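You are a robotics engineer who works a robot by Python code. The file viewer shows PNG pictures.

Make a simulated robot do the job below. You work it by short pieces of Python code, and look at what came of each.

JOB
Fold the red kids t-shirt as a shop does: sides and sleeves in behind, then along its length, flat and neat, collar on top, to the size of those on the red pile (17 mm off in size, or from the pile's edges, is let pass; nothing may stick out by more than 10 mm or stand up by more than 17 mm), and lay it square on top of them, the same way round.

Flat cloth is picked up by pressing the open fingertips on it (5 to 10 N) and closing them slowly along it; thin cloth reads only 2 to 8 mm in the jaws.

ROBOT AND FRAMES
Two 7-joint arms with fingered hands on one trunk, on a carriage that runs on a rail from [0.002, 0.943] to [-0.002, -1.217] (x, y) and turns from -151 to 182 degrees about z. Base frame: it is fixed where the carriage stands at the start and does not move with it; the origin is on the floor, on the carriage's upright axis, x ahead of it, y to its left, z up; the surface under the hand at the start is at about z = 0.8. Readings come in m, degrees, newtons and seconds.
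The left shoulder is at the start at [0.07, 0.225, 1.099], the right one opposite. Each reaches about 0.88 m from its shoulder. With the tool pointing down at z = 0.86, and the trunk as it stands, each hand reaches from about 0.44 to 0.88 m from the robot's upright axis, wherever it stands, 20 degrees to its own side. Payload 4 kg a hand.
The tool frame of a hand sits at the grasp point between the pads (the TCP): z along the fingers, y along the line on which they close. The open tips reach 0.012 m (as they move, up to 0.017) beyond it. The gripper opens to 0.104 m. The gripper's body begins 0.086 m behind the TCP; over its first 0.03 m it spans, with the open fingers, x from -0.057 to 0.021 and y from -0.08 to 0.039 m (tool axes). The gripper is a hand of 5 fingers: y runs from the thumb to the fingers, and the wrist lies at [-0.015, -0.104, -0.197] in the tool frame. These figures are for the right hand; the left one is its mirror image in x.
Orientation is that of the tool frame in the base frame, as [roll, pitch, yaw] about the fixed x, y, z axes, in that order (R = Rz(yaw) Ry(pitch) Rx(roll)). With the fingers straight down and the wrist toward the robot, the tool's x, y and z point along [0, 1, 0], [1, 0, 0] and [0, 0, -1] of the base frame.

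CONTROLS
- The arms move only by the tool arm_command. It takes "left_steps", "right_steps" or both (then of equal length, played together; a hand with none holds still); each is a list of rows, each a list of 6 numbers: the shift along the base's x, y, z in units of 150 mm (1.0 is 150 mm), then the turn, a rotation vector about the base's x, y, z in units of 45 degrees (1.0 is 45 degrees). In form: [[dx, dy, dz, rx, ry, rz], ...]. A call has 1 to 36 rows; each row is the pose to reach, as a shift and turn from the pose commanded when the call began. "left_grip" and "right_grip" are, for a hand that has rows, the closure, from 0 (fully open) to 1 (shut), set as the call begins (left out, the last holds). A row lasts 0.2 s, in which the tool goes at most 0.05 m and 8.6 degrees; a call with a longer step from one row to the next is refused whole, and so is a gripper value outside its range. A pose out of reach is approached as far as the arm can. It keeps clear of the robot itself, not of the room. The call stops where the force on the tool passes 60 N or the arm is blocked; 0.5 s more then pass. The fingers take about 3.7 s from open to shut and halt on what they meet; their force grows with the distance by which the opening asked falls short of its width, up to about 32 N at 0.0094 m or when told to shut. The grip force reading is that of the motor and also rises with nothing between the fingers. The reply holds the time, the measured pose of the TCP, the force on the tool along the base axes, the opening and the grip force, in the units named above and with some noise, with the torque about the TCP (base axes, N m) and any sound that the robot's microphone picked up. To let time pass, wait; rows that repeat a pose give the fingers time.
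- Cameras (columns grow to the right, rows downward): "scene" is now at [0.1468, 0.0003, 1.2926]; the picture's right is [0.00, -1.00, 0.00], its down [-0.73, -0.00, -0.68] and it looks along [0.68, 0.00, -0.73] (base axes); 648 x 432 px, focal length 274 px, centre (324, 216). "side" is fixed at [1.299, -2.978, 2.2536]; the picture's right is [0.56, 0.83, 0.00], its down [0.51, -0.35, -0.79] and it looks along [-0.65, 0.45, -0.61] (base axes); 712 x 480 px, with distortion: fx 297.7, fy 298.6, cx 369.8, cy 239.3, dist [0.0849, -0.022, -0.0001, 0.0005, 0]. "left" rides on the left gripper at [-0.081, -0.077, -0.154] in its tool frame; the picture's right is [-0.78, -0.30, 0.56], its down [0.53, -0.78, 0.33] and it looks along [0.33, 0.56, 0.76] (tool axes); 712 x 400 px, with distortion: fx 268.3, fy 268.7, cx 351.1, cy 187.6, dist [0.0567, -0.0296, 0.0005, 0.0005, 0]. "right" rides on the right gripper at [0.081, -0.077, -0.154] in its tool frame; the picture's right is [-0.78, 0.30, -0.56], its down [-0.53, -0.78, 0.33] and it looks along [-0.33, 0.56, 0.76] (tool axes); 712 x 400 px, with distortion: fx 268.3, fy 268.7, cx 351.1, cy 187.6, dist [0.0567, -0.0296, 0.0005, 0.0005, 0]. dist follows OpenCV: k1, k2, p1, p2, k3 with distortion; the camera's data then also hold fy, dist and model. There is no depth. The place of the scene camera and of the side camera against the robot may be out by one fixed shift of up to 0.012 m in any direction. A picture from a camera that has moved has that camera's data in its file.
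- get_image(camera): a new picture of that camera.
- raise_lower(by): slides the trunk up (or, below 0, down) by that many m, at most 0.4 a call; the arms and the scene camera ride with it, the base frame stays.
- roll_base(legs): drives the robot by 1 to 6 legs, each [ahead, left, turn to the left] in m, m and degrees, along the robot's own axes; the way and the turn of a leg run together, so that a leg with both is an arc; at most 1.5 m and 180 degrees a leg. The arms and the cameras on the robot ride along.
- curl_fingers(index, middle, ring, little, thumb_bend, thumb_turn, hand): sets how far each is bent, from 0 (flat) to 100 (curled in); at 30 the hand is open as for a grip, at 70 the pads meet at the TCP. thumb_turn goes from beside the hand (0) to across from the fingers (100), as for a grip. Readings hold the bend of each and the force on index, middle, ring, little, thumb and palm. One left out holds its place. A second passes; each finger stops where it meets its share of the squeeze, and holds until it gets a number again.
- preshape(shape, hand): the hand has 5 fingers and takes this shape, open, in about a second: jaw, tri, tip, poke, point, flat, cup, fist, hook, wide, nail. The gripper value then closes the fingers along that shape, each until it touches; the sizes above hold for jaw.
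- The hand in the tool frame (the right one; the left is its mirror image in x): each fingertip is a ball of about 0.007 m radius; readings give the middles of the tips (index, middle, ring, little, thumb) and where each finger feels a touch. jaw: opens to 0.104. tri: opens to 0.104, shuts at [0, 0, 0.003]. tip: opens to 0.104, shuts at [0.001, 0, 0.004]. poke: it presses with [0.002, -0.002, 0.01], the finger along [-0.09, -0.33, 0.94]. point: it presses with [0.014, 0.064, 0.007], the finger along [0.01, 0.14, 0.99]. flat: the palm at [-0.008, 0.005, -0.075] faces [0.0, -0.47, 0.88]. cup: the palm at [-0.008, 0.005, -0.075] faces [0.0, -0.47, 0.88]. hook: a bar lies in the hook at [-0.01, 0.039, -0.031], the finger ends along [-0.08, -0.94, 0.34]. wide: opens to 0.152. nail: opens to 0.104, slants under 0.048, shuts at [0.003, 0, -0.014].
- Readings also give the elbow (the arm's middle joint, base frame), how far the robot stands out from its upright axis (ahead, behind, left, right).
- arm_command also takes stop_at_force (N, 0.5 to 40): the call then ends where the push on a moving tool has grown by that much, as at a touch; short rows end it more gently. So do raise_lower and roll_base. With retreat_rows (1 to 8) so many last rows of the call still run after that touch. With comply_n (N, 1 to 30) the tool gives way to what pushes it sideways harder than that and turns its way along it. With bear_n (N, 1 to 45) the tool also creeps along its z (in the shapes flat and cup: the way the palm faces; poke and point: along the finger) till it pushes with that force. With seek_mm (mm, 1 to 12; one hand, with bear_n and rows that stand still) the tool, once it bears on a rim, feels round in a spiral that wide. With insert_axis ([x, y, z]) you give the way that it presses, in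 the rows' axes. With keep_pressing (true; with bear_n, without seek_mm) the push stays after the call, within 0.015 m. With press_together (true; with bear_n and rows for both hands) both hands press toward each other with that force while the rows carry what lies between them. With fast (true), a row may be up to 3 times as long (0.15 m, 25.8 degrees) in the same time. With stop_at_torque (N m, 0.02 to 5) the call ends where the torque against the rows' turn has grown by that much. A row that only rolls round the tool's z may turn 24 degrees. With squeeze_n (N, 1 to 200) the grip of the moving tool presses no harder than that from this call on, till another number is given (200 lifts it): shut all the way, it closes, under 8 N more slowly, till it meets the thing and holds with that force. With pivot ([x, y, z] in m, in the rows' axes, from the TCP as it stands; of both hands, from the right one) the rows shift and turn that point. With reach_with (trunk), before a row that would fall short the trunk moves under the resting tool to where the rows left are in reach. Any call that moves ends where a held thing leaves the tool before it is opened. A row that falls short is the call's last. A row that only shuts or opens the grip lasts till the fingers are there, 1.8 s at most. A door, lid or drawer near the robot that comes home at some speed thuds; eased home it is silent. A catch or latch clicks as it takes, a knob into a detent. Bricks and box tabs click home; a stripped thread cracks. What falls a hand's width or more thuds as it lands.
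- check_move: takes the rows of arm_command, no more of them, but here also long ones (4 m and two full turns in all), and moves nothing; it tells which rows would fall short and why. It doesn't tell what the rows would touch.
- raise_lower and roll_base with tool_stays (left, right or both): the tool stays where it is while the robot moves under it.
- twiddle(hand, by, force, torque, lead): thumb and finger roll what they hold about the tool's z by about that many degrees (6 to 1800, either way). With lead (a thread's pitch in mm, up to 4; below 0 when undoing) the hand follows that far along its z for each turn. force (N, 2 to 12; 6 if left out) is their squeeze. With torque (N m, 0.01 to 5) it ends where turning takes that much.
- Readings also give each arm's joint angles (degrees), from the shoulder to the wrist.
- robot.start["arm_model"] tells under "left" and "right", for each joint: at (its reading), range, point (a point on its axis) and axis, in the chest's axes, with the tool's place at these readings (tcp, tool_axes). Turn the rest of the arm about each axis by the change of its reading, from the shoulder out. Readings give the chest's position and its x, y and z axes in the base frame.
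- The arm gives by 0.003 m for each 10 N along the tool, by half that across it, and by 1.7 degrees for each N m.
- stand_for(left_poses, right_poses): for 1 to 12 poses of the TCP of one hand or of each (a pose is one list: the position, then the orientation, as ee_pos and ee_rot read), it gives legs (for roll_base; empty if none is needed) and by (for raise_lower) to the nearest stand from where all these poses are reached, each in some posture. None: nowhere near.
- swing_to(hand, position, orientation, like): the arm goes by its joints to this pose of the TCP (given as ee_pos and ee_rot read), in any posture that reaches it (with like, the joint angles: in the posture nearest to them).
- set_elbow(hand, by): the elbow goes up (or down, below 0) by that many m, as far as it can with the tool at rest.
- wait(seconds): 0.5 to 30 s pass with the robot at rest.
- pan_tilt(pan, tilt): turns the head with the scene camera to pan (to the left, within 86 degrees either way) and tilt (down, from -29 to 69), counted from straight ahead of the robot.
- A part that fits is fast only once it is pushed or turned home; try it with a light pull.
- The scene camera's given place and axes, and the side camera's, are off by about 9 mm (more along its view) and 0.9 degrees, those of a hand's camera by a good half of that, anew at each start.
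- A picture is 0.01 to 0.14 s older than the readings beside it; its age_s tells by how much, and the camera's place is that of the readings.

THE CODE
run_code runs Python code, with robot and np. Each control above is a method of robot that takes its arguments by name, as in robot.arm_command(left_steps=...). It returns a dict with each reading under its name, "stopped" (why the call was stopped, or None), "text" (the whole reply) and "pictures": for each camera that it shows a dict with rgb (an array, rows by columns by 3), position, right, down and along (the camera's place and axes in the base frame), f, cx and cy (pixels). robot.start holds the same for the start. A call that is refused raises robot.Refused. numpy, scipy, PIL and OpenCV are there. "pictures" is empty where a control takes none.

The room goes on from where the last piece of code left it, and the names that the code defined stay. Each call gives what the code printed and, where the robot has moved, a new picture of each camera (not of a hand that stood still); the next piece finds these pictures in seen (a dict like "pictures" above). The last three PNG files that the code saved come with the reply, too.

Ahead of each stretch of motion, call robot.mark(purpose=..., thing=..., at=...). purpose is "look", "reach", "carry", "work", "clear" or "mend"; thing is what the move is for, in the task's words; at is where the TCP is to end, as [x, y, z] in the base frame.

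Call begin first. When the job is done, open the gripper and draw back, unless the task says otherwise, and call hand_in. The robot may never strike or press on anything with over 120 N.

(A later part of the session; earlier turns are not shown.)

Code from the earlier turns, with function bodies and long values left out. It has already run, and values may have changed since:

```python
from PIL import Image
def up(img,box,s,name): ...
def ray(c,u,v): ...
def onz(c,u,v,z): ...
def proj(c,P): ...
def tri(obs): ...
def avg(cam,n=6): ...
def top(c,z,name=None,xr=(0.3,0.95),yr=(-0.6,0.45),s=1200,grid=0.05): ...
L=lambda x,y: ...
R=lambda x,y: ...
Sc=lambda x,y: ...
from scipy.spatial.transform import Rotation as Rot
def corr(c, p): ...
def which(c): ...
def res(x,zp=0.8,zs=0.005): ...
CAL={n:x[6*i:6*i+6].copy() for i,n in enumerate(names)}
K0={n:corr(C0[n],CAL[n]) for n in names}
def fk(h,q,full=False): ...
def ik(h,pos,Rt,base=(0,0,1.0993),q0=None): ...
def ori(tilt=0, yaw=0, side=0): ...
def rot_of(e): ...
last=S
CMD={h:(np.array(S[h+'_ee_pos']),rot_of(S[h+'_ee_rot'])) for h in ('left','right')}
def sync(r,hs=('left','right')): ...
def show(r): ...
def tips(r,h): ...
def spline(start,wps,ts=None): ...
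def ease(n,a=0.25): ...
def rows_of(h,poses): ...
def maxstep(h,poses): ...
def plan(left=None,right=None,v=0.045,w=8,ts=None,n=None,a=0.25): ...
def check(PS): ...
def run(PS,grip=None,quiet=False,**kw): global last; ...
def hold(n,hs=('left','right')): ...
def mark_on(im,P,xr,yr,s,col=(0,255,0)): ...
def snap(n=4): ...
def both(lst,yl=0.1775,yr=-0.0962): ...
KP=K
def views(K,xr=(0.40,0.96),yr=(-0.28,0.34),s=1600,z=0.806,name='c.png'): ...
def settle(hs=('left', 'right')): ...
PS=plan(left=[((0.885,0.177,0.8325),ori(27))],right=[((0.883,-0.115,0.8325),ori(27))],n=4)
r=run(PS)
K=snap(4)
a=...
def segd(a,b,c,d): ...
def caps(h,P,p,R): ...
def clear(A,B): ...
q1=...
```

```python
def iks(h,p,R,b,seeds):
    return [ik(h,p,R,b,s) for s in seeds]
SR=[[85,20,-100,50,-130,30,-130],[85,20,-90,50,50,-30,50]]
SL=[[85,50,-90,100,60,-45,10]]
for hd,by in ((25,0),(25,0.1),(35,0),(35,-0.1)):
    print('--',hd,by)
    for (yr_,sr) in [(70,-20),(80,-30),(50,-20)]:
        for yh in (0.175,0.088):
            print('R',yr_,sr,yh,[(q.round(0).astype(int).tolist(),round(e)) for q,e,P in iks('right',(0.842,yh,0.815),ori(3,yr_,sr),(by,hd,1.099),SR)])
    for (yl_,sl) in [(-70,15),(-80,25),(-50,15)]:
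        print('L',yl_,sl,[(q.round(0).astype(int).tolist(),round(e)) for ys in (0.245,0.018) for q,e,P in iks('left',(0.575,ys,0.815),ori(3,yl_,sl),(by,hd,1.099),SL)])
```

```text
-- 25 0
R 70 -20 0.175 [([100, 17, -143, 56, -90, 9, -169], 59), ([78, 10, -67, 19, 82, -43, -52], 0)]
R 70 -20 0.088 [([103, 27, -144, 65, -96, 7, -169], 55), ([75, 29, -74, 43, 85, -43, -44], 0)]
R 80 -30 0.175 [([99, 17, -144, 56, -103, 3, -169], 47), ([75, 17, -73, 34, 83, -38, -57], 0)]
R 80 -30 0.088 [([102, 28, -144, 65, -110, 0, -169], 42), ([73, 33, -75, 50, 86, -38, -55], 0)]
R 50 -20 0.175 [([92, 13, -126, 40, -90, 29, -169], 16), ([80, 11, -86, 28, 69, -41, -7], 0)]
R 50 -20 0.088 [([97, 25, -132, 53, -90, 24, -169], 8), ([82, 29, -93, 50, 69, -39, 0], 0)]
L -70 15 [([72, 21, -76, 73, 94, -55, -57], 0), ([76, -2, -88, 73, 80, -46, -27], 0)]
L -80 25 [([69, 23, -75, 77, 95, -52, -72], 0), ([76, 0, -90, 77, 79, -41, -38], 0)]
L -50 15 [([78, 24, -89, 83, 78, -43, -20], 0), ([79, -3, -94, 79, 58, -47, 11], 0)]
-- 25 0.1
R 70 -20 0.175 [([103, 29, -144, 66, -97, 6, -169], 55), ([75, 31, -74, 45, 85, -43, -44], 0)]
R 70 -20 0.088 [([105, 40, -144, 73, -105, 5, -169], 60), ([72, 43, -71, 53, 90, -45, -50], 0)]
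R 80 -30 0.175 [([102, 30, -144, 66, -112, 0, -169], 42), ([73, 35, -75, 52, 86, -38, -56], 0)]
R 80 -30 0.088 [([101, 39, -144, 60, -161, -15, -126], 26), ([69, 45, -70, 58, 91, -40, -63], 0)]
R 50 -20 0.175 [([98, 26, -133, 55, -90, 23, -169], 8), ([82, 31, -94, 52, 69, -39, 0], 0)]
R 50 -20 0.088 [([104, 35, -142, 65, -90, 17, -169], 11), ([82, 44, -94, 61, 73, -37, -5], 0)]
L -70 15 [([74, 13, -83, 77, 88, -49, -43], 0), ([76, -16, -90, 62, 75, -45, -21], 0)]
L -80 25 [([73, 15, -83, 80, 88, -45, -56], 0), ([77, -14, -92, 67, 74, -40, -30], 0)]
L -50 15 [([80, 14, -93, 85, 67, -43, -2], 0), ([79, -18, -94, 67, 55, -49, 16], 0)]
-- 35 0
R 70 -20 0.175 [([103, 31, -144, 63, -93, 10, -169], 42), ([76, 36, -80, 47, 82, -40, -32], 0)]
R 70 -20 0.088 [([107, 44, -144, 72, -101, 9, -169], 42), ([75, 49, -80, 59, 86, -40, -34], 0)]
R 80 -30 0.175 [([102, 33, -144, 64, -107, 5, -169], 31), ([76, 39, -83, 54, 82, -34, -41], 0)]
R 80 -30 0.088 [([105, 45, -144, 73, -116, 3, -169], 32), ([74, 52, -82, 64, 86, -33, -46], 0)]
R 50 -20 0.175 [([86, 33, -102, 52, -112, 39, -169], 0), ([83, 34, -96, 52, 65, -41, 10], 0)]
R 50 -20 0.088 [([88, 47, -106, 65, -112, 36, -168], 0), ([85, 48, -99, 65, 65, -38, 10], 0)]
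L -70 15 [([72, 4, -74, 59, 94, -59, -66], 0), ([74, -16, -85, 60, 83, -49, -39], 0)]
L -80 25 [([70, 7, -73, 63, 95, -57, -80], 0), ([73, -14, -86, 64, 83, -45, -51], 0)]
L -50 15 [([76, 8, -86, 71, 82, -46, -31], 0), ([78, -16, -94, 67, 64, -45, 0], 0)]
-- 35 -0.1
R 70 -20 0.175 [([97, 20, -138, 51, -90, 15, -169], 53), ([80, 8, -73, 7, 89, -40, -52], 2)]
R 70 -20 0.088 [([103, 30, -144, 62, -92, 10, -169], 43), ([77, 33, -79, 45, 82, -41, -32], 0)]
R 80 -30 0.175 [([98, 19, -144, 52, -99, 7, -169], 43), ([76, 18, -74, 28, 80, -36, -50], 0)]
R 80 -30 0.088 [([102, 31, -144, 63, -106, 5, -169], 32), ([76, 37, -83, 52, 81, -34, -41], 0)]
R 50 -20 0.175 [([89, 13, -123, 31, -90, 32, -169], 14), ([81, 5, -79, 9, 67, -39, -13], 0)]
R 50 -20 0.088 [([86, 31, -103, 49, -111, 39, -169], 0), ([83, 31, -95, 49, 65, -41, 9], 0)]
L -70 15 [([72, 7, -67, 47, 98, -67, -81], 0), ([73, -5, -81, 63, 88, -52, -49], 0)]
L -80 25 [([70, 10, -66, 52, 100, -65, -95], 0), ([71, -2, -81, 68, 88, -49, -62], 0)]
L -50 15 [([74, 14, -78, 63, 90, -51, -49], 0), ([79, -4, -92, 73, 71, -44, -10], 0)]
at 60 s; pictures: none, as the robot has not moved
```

```python
for hd in (20,28,35):
  for by in (-0.06,0,0.06):
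    for (yr_,sr,yl_,sl) in [(80,-22,-80,15),(85,-28,-85,15)]:
        ok=[];cl=[];ql=[75,20,-80,75,90,-50,-55];qr=[75,20,-75,35,82,-40,-50];Q=[]
        for (yh,ys) in ((0.175,0.253),(0.095,0.025)):
            Rr=ori(3,yr_,sr);Rl=ori(3,yl_,sl);pr=(0.842,yh,0.815);pl=(0.578,ys,0.815)
            qr,er,Pr=ik('right',pr,Rr,(by,hd,1.099),qr);ql,el,Pl=ik('left',pl,Rl,(by,hd,1.099),ql)
            ok+=[er,el];cl.append(clear(caps('right',Pr,pr,Rr),caps('left',Pl,pl,Rl)));Q+=[int(qr[3]),int(ql[3]),int(ql[1])]
        print(hd,by,(yr_,sr,yl_,sl),round(max(ok)),np.round(cl,3),Q)
```

```text
20 -0.06 (80, -22, -80, 15) 40 [0.117 0.062] [6, 66, 29, 6, 76, 11]
20 -0.06 (85, -28, -85, 15) 32 [0.12  0.054] [6, 62, 28, 6, 73, 10]
20 0 (80, -22, -80, 15) 18 [0.117 0.062] [6, 72, 27, 5, 73, 4]
20 0 (85, -28, -85, 15) 13 [0.12  0.054] [6, 68, 25, 5, 70, 3]
20 0.06 (80, -22, -80, 15) 16 [0.117 0.061] [7, 75, 22, 5, 68, -3]
20 0.06 (85, -28, -85, 15) 0 [0.12  0.054] [25, 72, 21, 40, 66, -4]
28 -0.06 (80, -22, -80, 15) 14 [0.117 0.062] [6, 54, 15, 5, 65, 0]
28 -0.06 (85, -28, -85, 15) 23 [0.12  0.054] [6, 49, 13, 5, 62, -1]
28 0 (80, -22, -80, 15) 0 [0.117 0.062] [26, 60, 13, 44, 62, -7]
28 0 (85, -28, -85, 15) 0 [0.12  0.054] [34, 56, 11, 48, 59, -8]
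28 0.06 (80, -22, -80, 15) 0 [0.117 0.062] [41, 64, 9, 50, 57, -15]
28 0.06 (85, -28, -85, 15) 0 [0.12  0.054] [46, 60, 8, 54, 54, -16]
35 -0.06 (80, -22, -80, 15) 0 [0.117 0.062] [28, 40, 1, 47, 55, -11]
35 -0.06 (85, -28, -85, 15) 0 [0.12  0.054] [36, 33, -1, 52, 51, -13]
35 0 (80, -22, -80, 15) 0 [0.117 0.062] [44, 48, 0, 55, 52, -18]
35 0 (85, -28, -85, 15) 0 [0.12  0.054] [49, 43, -1, 59, 48, -19]
35 0.06 (80, -22, -80, 15) 21 [0.117 0.062] [53, 53, -2, 59, 57, -19]
35 0.06 (85, -28, -85, 15) 25 [0.12  0.054] [57, 48, -4, 62, 55, -19]
at 60 s; pictures: none, as the robot has not moved
```

```python
robot.mark(purpose='reach',thing='left sleeve and hem corner of the red kids t-shirt',at=[0.578,0.253,0.90])
PS=plan(left=[((0.865,0.18,0.875),ori(24,-4,1)),((0.72,0.225,0.93),ori(12,-42,8)),((0.578,0.253,0.90),ori(3,-80,15))],
        right=[((0.868,-0.117,0.875),ori(27)),((0.85,-0.14,0.95),ori(33)),((0.84,-0.17,0.99),ori(38))])
check(PS)
r=run(PS,grip=0.71)
q0=np.array(r['right_joint angles'])
pe=Rot.from_euler('z',-28,degrees=True).apply([0.825,0.15,0.98]);Re=ori(3,80-28,-22)
q1,e,P=ik('right',pe,Re,(0,0,1.099),[85,25,-78,45,82,-45,-45]);print(pe,q1.round(),e)
for s in np.linspace(0,1,11):
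    p,Rm,P=fk('right',q0+(q1-q0)*s,True);print((p+[0,0,1.099]).round(3),(p+Rm@[.081,-.077,-.154]+[0,0,1.099]).round(2))
```

```text
15 rows: every row is in reach
left fingertips at the last pose, as now bent (base frame): [[0.577, 0.224, 0.895], [0.594, 0.226, 0.899], [0.609, 0.229, 0.907], [0.619, 0.229, 0.924], [0.573, 0.283, 0.895]]
right fingertips at the last pose, as now bent (base frame): [[0.865, -0.164, 1.003], [0.865, -0.181, 1.004], [0.863, -0.197, 1.006], [0.856, -0.212, 1.019], [0.817, -0.17, 0.967]]
t 63.9 stopped None base [-0.0014, 0.0028, -0.0] chest z 1.0991
left [0.5776, 0.2534, 0.8986] [177.6, -14.9, 9.7] F [0.1, -0.2, -0.1] w 0.0288 gf 0.0 ff [0.0, 0.1, 0.0, 0.0, 0.1, 0.0] q [82, 62, -81, 96, 110, -57, -59]
right [0.839, -0.1707, 0.9889] [142.0, 0.5, 89.7] F [0.0, -0.2, 0.2] w 0.027 gf 0.1 ff [0.1, 0.0, 0.1, 0.1, 0.0, 0.0] q [92, 29, -96, 69, -159, 41, -101]
  > left joints allow a turn about the tool's z of: [140.0, -190.0]
  > right joints allow a turn about the tool's z of: [90.0, -30.0]
[ 0.7988525 -0.2548719  0.98     ] [ 90.  30. -74.  47.  89. -58. -46.] 3.6845033651693035e-05
[ 0.839 -0.171  0.989] [ 0.68 -0.09  1.06]
[ 0.824 -0.118  0.985] [ 0.69 -0.1   1.11]
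[ 0.815 -0.076  1.025] [ 0.7  -0.13  1.17]
[ 0.821 -0.066  1.094] [ 0.72 -0.19  1.2 ]
[ 0.84  -0.099  1.162] [ 0.73 -0.25  1.2 ]
[ 0.865 -0.168  1.202] [ 0.74 -0.31  1.17]
[ 0.886 -0.249  1.197] [ 0.74 -0.34  1.12]
[ 0.893 -0.314  1.148] [ 0.72 -0.34  1.07]
[ 0.88  -0.338  1.076] [ 0.69 -0.31  1.05]
[ 0.847 -0.314  1.01 ] [ 0.67 -0.27  1.05]
[ 0.799 -0.255  0.98 ] [ 0.64 -0.24  1.09]
at 64 s; pictures: scene, right, left, side
```

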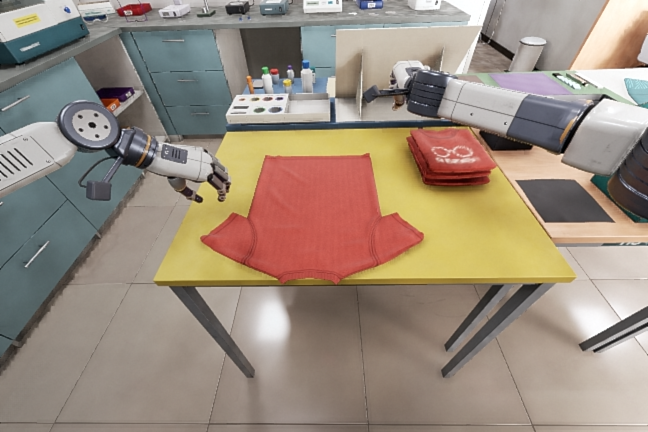

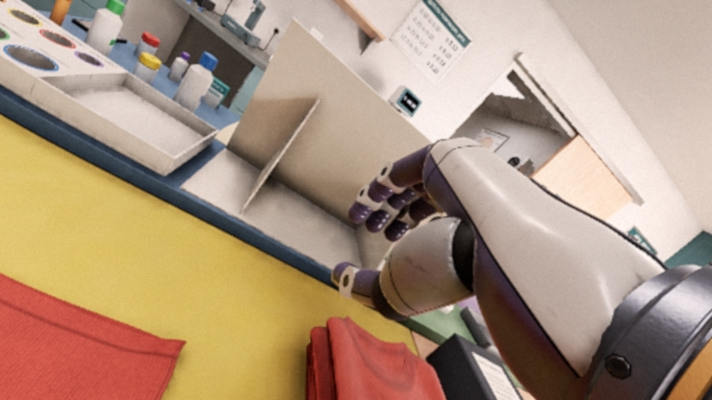

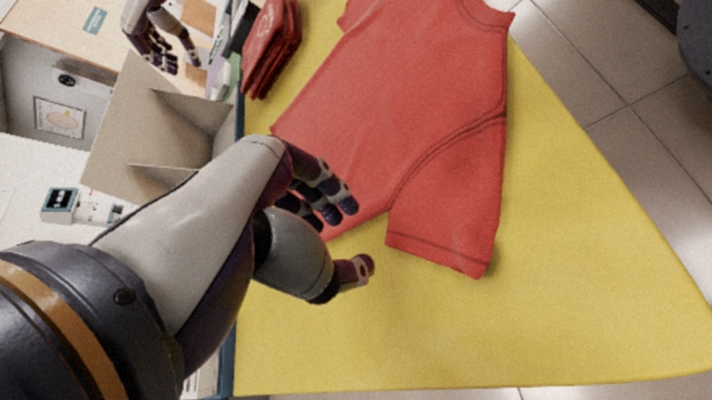

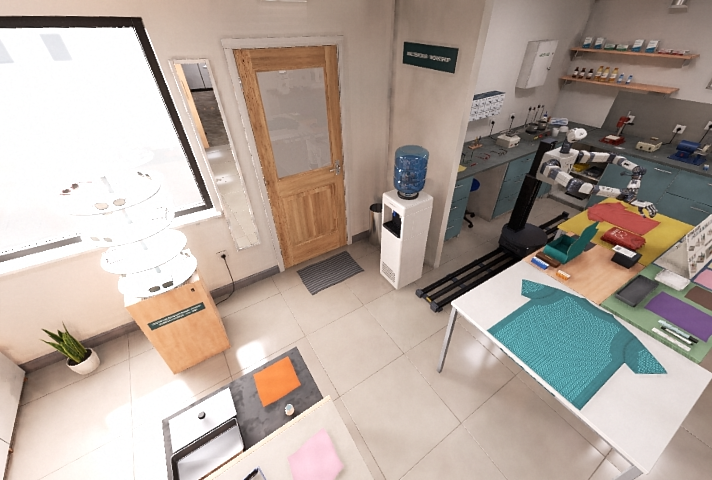

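```python
KF=snap(4)
top(KF['scene'],0.804,'c.png',xr=(0.40,0.96),yr=(-0.28,0.34),s=1600)
robot.mark(purpose='reach',thing='left hem corner of the red kids t-shirt',at=[0.842,0.174,0.82])
try:
    r=robot.swing_to(hand='right',position=[float(v) for v in pe],orientation=[float(v) for v in Re.as_euler('xyz',degrees=True)],like=[float(v) for v in q1]);last=r;show(r)
    ok=True
except robot.Refused as e:
    print('refused',e);ok=False
```

```text
t 69.9 stopped None base [-0.0014, 0.0028, -0.0] chest z 1.0995
left [0.5777, 0.2536, 0.8987] [177.5, -14.8, 9.8] F [0.1, 0.0, -0.1] w 0.0288 gf 0.1 ff [0.1, 0.0, 0.0, 0.1, 0.1, 0.0] q [82, 62, -81, 96, 110, -57, -59]
right [0.7988, -0.2546, 0.9803] [177.2, 22.0, 142.3] F [0.2, -0.3, 0.1] w 0.027 gf 0.1 ff [0.1, 0.0, 0.1, 0.0, 0.0, 0.1] q [90, 30, -75, 46, 90, -57, -46]
at 70 s; pictures: scene, right, side, c.png
```

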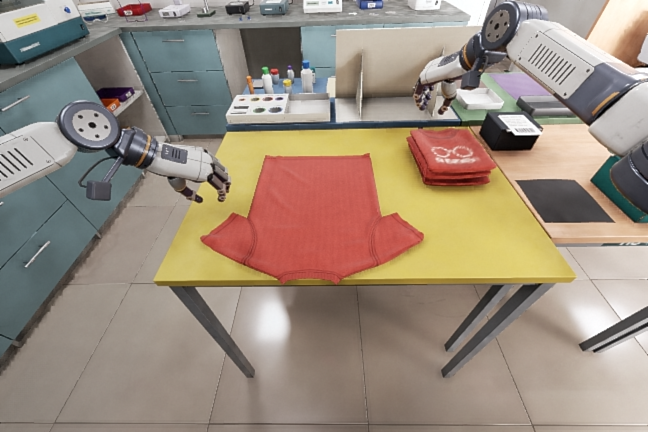

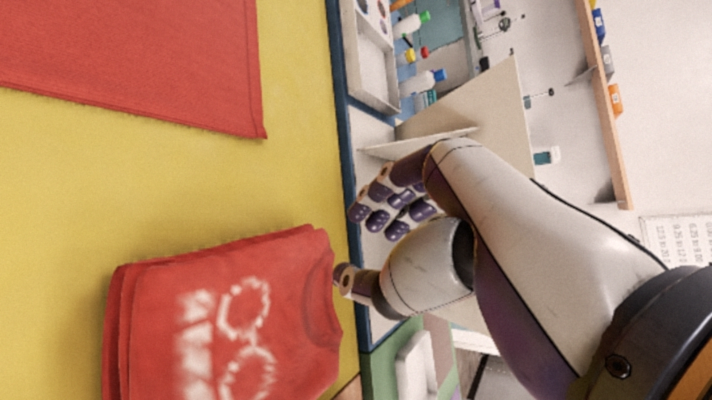

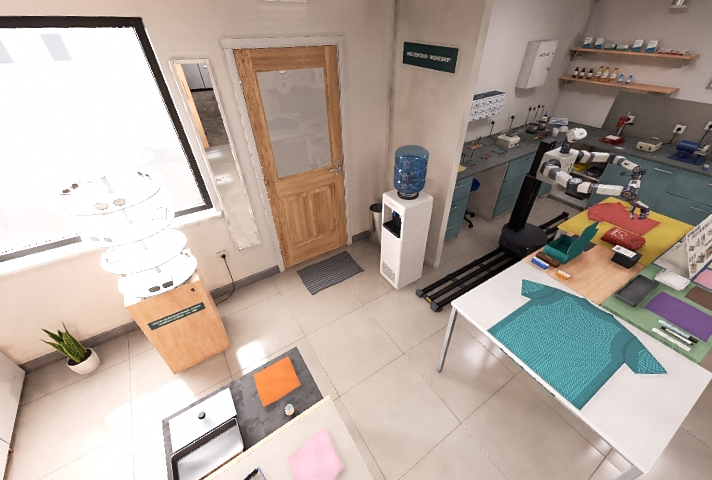

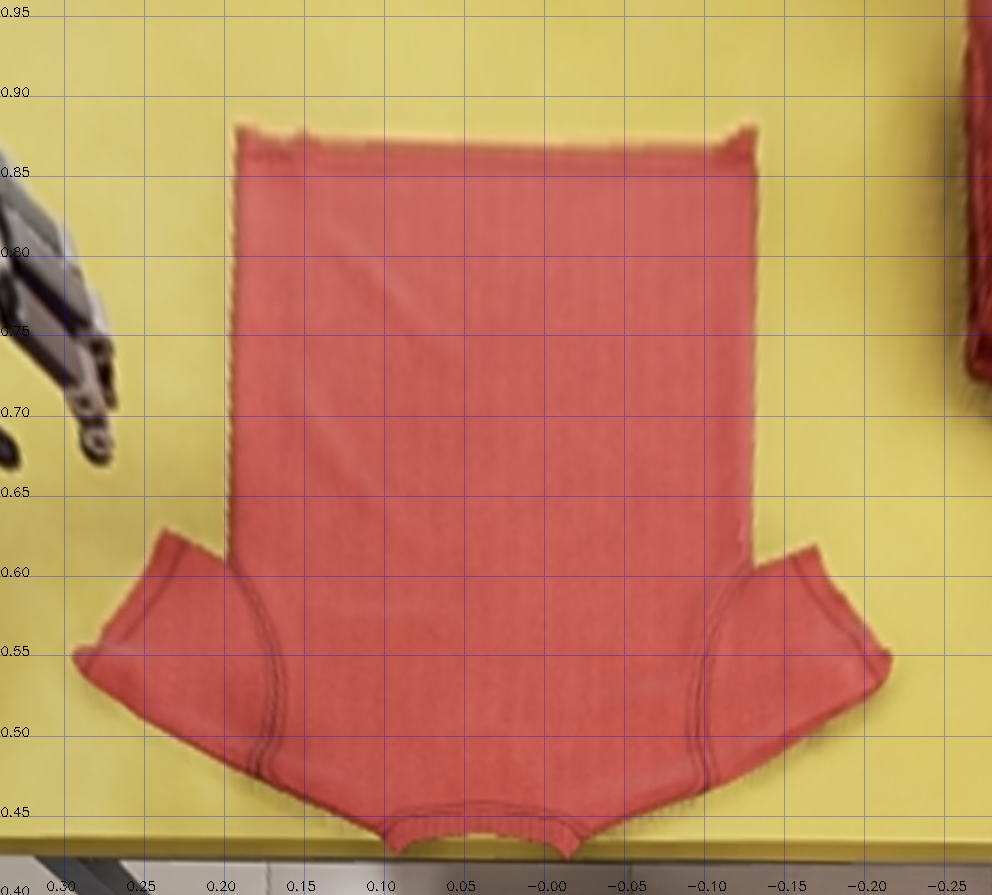

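```python
KP2=corr(avg('right',4),CAL['right'])
top(KP2,0.857,'a.png',xr=(0.68,0.97),yr=(-0.47,-0.23),s=2200,grid=0.02)
r=robot.roll_base(legs=[[0,0,28]],tool_stays='left');last=r;show(r)
sync(r)
PS=plan(left=[((0.578,0.253,0.838),ori(3,-80,15))],right=[((0.84,0.172,0.88),ori(3,80,-22)),((0.842,0.174,0.838),ori(3,80,-22))],v=0.035)
check(PS)
```

```text
t 74.3 stopped None base [0.0002, -0.0002, 28.0] chest z 1.0993
left [0.5772, 0.2552, 0.8987] [177.5, -15.0, 10.0] F [0.2, 0.1, 0.0] w 0.0288 gf 0.0 ff [0.0, 0.0, 0.1, 0.1, 0.1, 0.0] q [84, 15, -82, 64, 112, -64, -72]
right [0.8247, 0.1514, 0.9802] [177.2, 22.1, 170.3] F [0.2, 0.0, 0.2] w 0.027 gf 0.1 ff [0.1, 0.1, 0.0, 0.0, 0.1, 0.0] q [90, 30, -76, 46, 90, -57, -46]
6 rows: every row is in reach
left fingertips at the last pose, as now bent (base frame): [[0.577, 0.23, 0.834], [0.593, 0.233, 0.838], [0.608, 0.236, 0.846], [0.62, 0.237, 0.862], [0.575, 0.276, 0.834]]
right fingertips at the last pose, as now bent (base frame): [[0.841, 0.197, 0.833], [0.857, 0.194, 0.84], [0.87, 0.191, 0.848], [0.879, 0.191, 0.867], [0.84, 0.151, 0.834]]
at 74 s; pictures: scene, right, side, a.png
```

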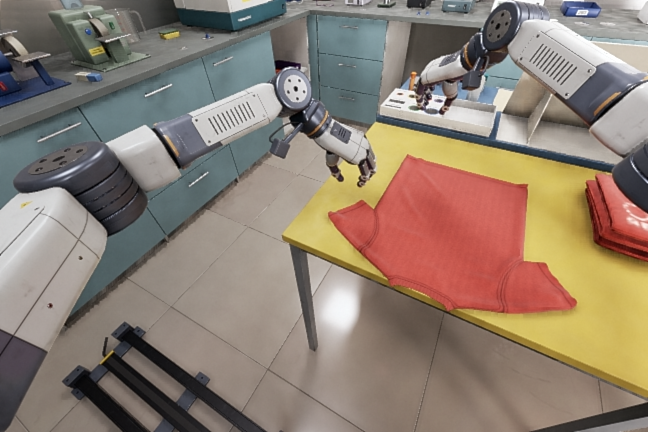

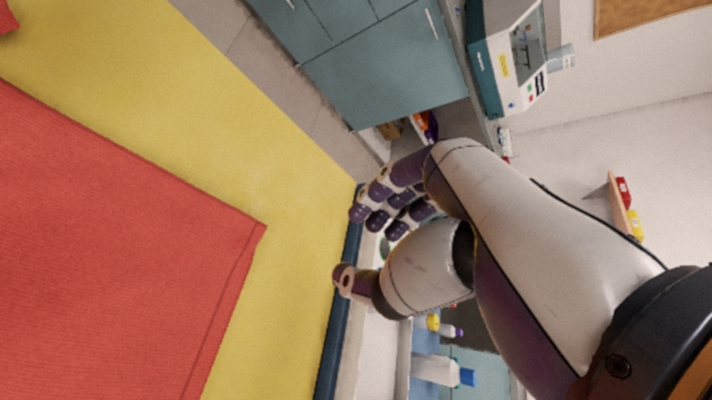

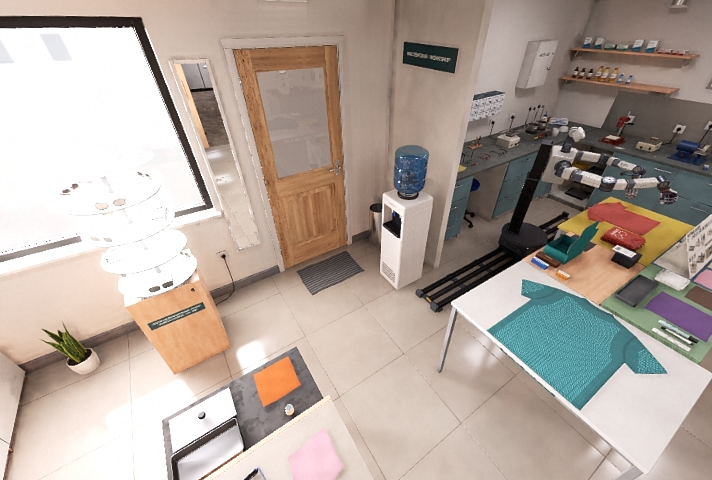

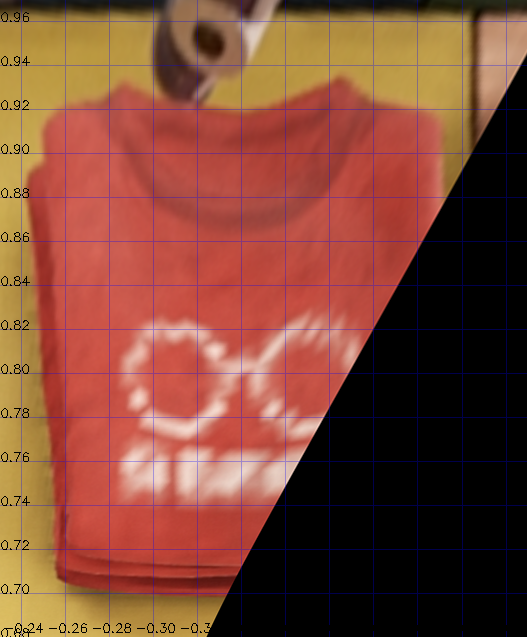

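```python
KT=snap(3)
r=run(PS)
K=snap(3)
def tv(K,cams,xr,yr,s,z=0.805,name='c.png',grid=0.02,horizontal=True,zs=None):
    a=[top(K[n],z,xr=xr,yr=yr,s=s,grid=grid) for n in cams]
    for im in a:
        for h in ('left','right'): mark_on(im,tips(last,h),xr,yr,s)
    im=np.hstack(a) if horizontal else np.vstack(a)
    if name: Image.fromarray(im).save(name)
    return im
tv(K,['left','scene'],(0.48,0.68),(0.16,0.34),3000,name='a.png')
tv(K,['right','scene'],(0.74,0.94),(0.08,0.26),3000,name='b.png')
views(K)
```

```text
t 76.0 stopped None base [0.0002, -0.0002, 28.0] chest z 1.0993
left [0.5784, 0.2532, 0.8376] [177.0, -15.2, 10.2] F [0.2, -0.2, 0.0] w 0.0288 gf 0.0 ff [0.0, 0.0, 0.1, 0.1, 0.1, 0.1] q [78, 14, -81, 62, 110, -60, -76]
right [0.8415, 0.1738, 0.838] [177.2, 22.0, 170.3] F [0.3, -0.2, 0.3] w 0.027 gf 0.1 ff [0.1, 0.0, 0.1, 0.0, 0.0, 0.0] q [78, 20, -71, 30, 90, -47, -60]
  > left joints allow a turn about the tool's z of: [50.0, -40.0]
  > right joints allow a turn about the tool's z of: [10.0, 0.0]
at 76 s; pictures: scene, right, left, side, a.png, b.png, c.png
```

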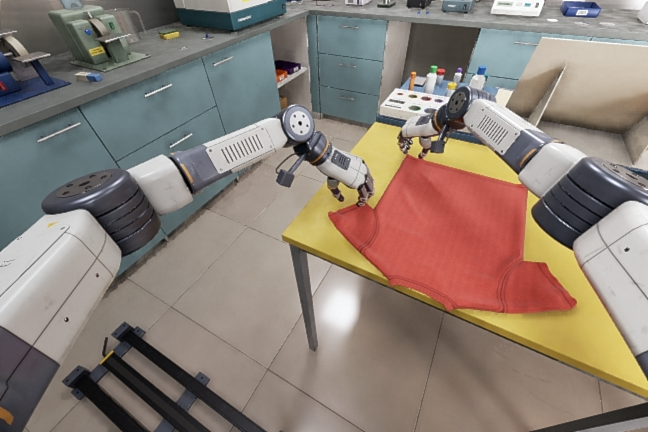

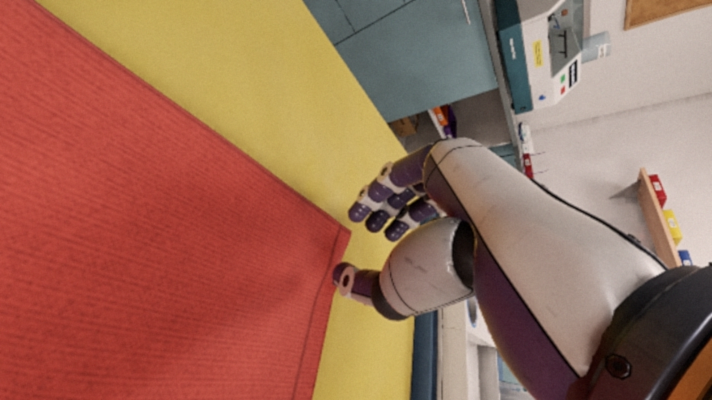

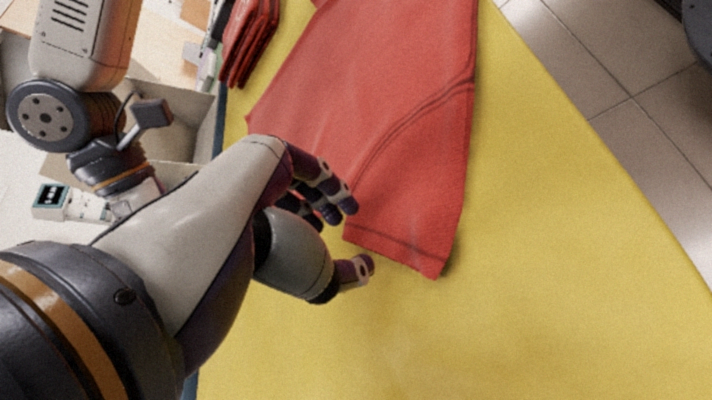

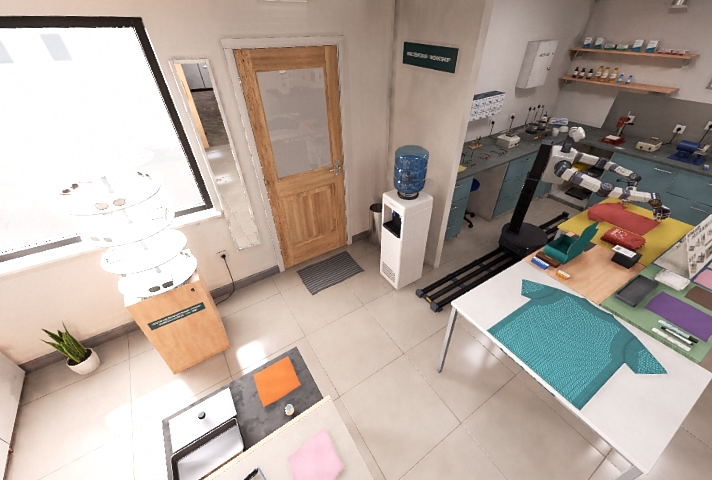

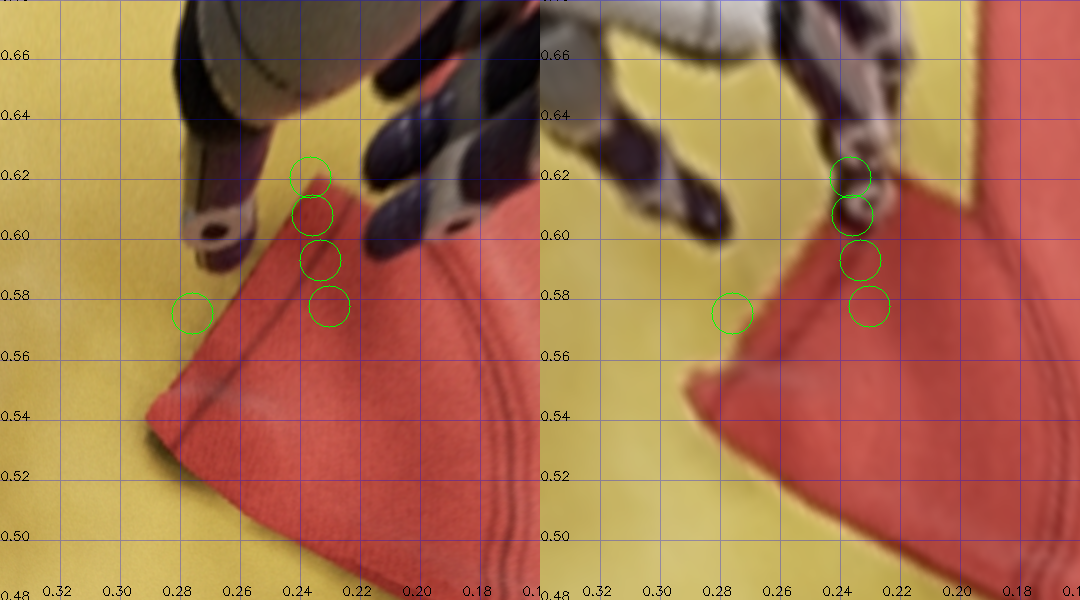

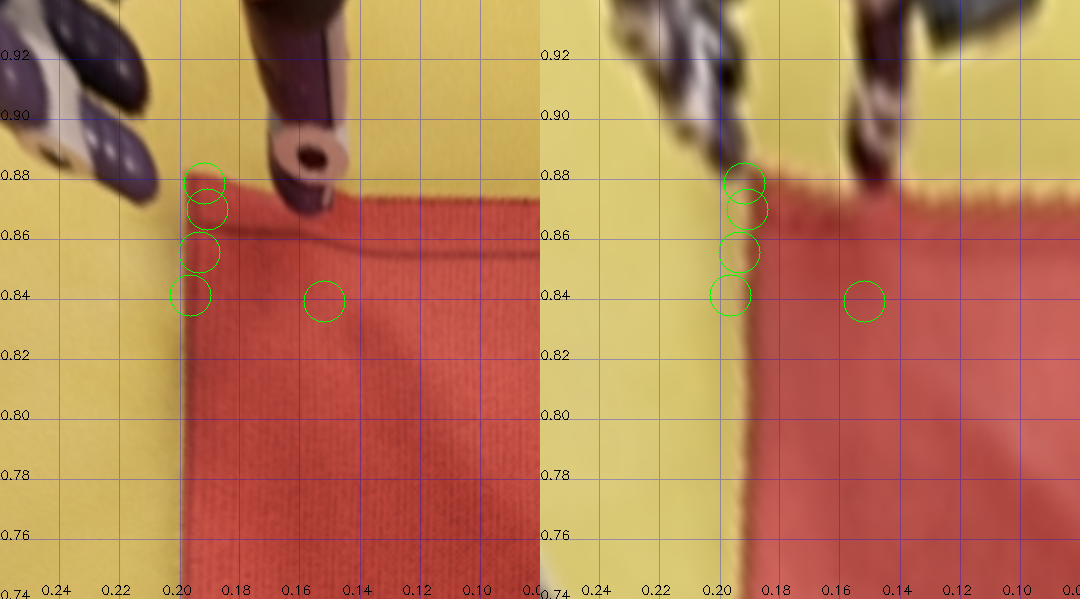

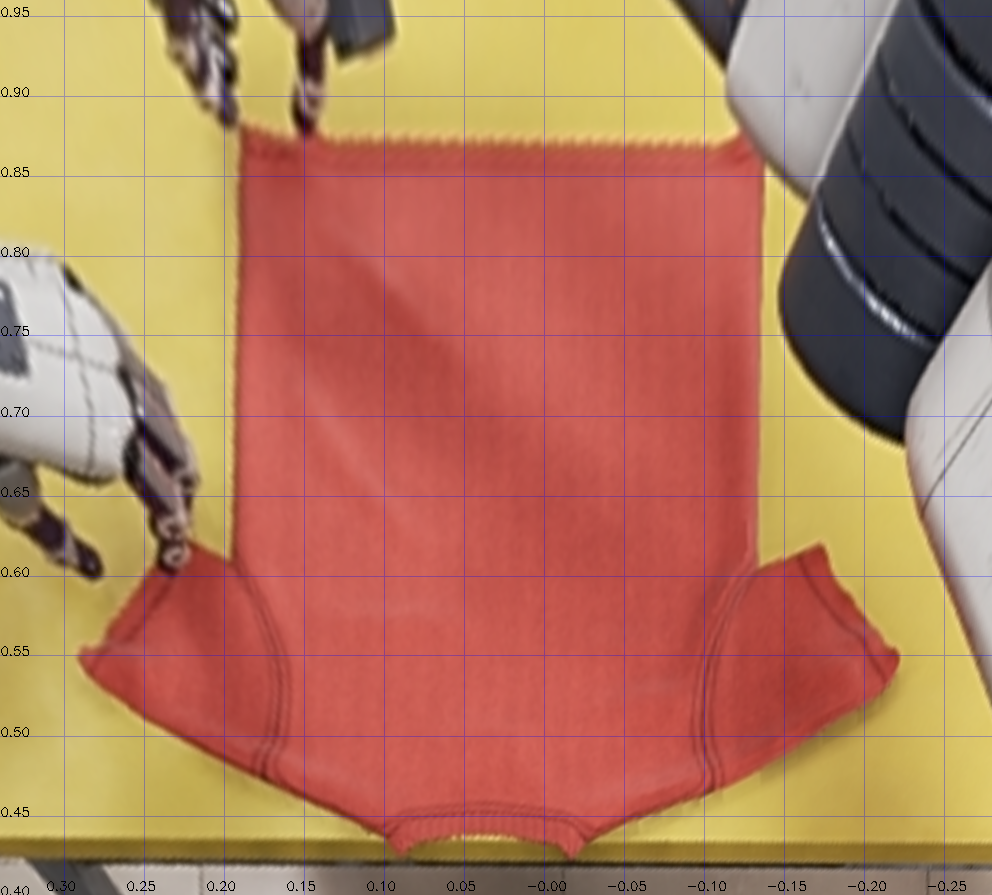

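```python
OL=ori(3,-80,15);OR=ori(3,80,-22)
PS=plan(left=[((0.565,0.258,0.817),OL)],right=[((0.842,0.178,0.817),OR)],n=3)
r=run(PS,quiet=True)
r=run(hold(3),bear_n=6,quiet=True)
for h in ('left','right'): print(h,tips(r,h).round(4).tolist())
r=run(hold(6),grip=1.0,bear_n=6)
K=snap(3)
up(K['right']['rgb'],(200,120,450,340),4,'a.png')
up(K['left']['rgb'],(260,120,510,340),4,'b.png')
views(K)
```

```text
left [[0.5654, 0.2348, 0.8097], [0.5807, 0.2376, 0.8141], [0.5957, 0.2404, 0.8226], [0.6084, 0.2412, 0.8379], [0.5633, 0.2804, 0.8102]]
right [[0.8433, 0.2007, 0.8089], [0.8577, 0.1976, 0.8165], [0.872, 0.1951, 0.8244], [0.8806, 0.196, 0.8431], [0.8415, 0.1561, 0.8101]]
t 81.2 stopped None base [0.0002, -0.0002, 28.0] chest z 1.0993
left [0.5674, 0.2571, 0.814] [176.8, -15.4, 10.4] F [0.7, 0.0, 6.1] w 0.0 gf 32.5 ff [0.0, 0.0, 0.1, 0.0, 0.1, 0.0] q [76, 16, -83, 64, 110, -58, -77]
right [0.8445, 0.1792, 0.815] [176.9, 22.2, 170.2] F [0.5, 1.8, 5.9] w 0.0 gf 32.6 ff [0.1, 0.0, 0.0, 0.1, 0.0, 0.0] q [77, 16, -68, 22, 92, -45, -67]
  > left joints allow a turn about the tool's z of: [70.0, -30.0]
  > right joints allow a turn about the tool's z of: [10.0, 0.0]
at 81 s; pictures: scene, right, left, side, a.png, b.png, c.png
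```

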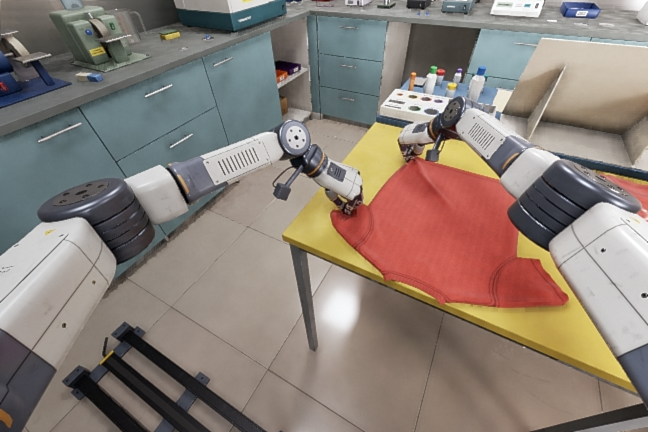

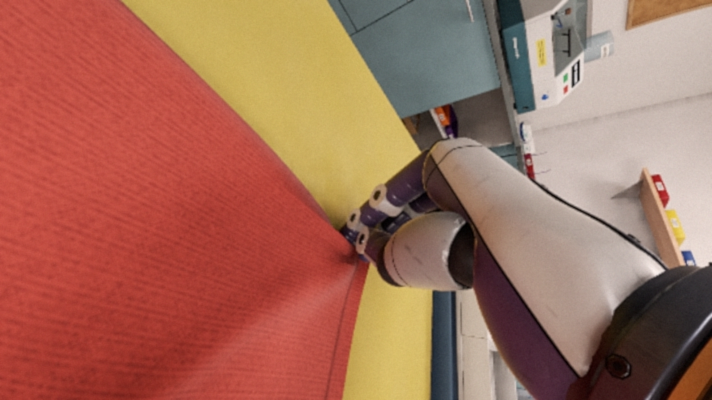

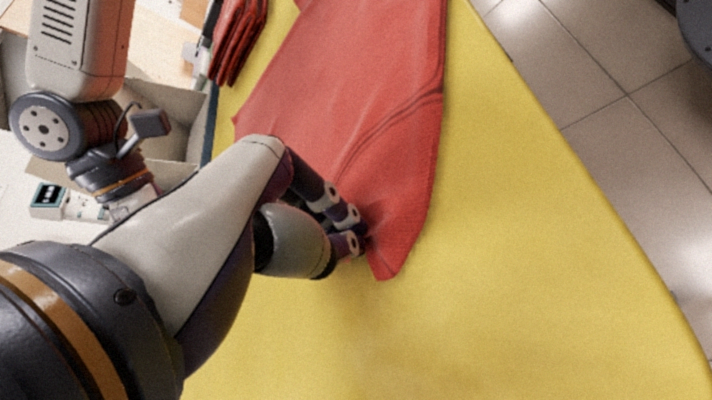

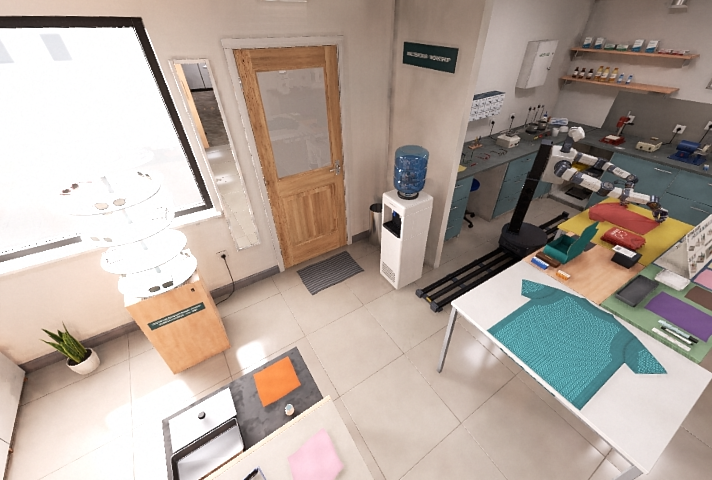

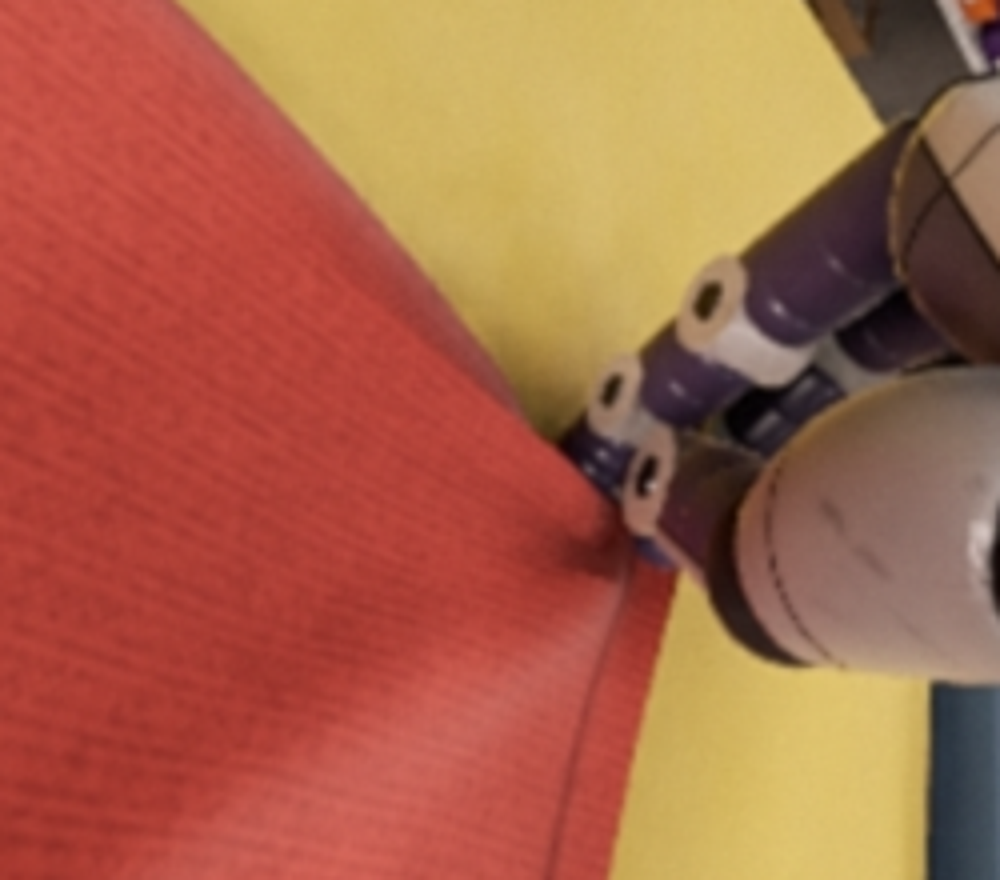

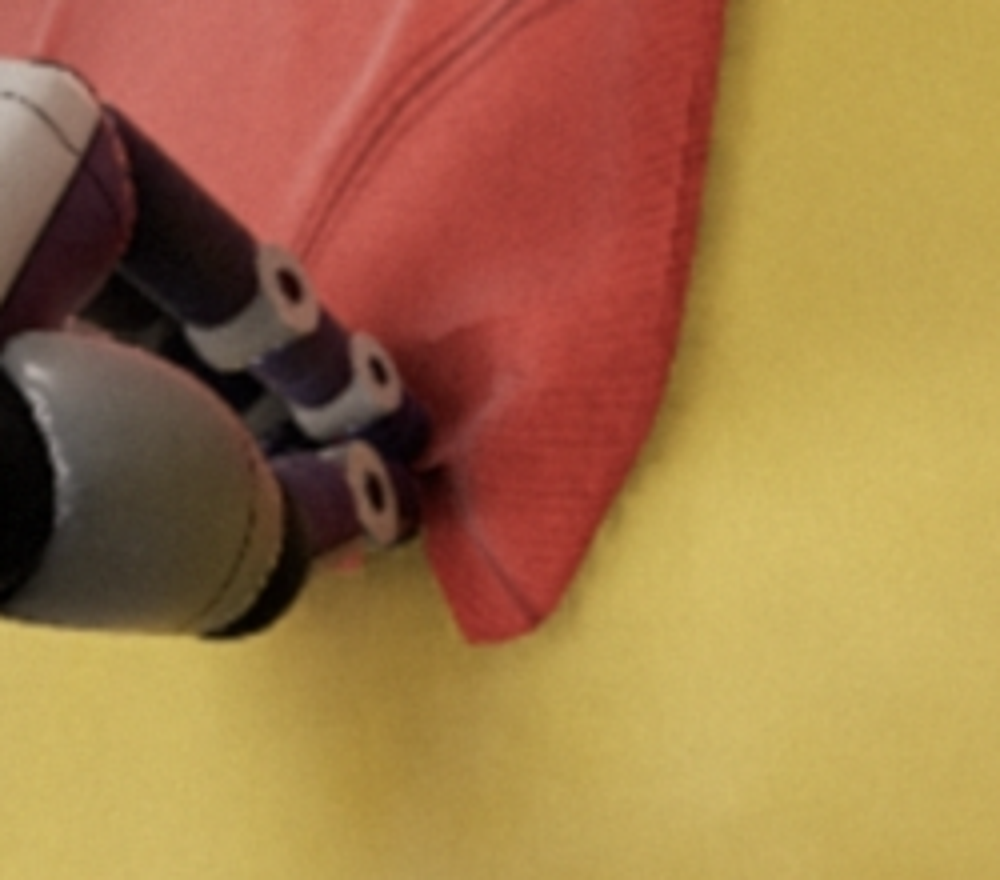

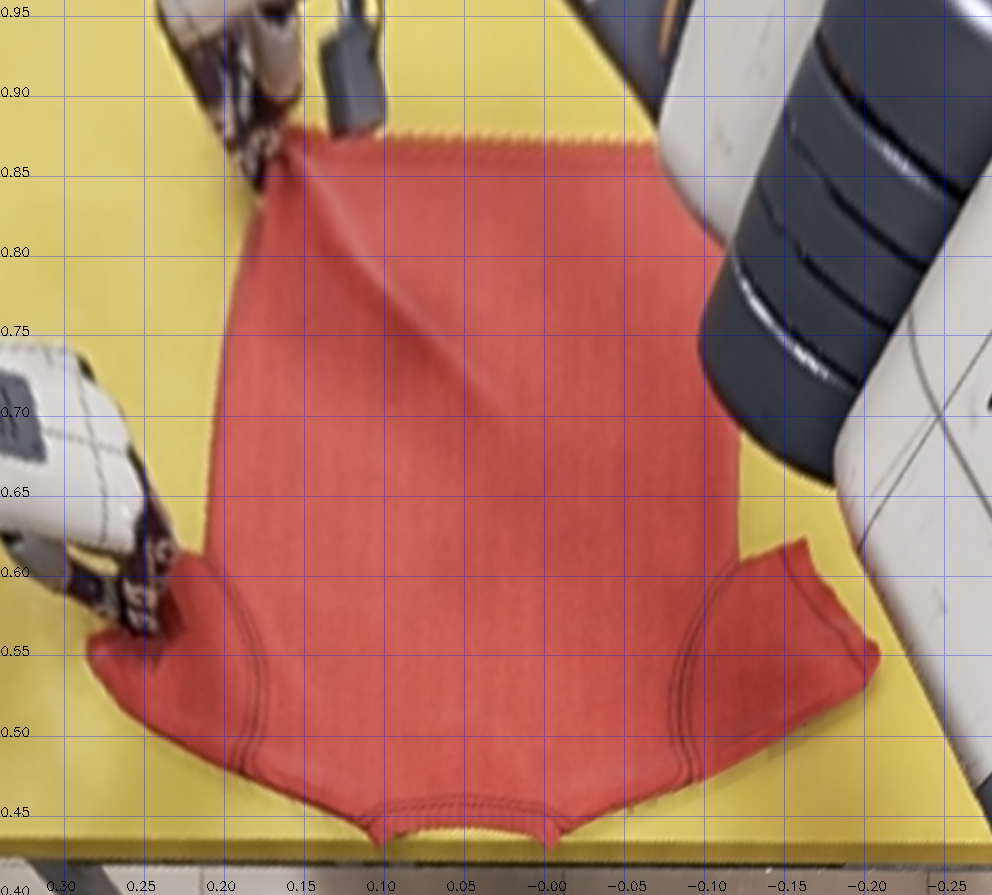

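```python
for h in ('left','right'): print(h,last[h+'_fingertips'],last[h+'_bend'])
robot.mark(purpose='work',thing='fold the left side and sleeve of the red kids t-shirt onto its back',at=[0.567,0.03,0.825])
CMD['left']=(np.array(last['left_ee_pos'])-[0,0,0.002],OL);CMD['right']=(np.array(last['right_ee_pos'])-[0,0,0.002],OR)
PS=plan(left=[((0.567,0.247,0.855),OL)],right=[((0.844,0.172,0.835),OR)],n=3)
r=run(PS)
K=snap(3)
up(K['right']['rgb'],(200,120,450,340),4,'a.png')
up(K['left']['rgb'],(260,120,510,340),4,'b.png')
views(K)
```

```text
left [[-0.0063, 0.0043, 0.0035], [0.0118, 0.0027, 0.0042], [0.0282, -0.0004, 0.0005], [0.042, 0.0029, -0.0121], [0.0009, -0.0077, 0.0032]] [69.0, 71.0, 72.0, 72.0, 70.0, 100.0]
right [[0.0069, 0.0028, 0.0041], [-0.0118, -0.0004, 0.0035], [-0.027, -0.0014, 0.0008], [-0.0436, 0.0021, -0.0114], [-0.0008, 0.006, -0.0011]] [70.0, 72.0, 72.0, 72.0, 74.0, 100.0]
t 82.6 stopped None base [0.0002, -0.0002, 28.0] chest z 1.0993
left [0.5668, 0.2476, 0.852] [177.0, -15.2, 10.2] F [0.1, -0.1, -0.1] w 0.0 gf 32.0 ff [0.0, 0.0, 0.1, 0.0, 0.0, 0.0] q [79, 17, -82, 67, 109, -60, -72]
right [0.8442, 0.17, 0.8328] [177.2, 22.1, 170.3] F [0.1, 0.1, 0.2] w 0.0 gf 14.6 ff [0.1, 0.1, 0.0, 0.0, 0.1, 0.0] q [78, 20, -69, 29, 90, -47, -61]
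  > left joints allow a turn about the tool's z of: [80.0, -40.0]
  > right joints allow a turn about the tool's z of: [20.0, 0.0]
at 84 s; pictures: scene, right, left, side, a.png, b.png, c.png
```

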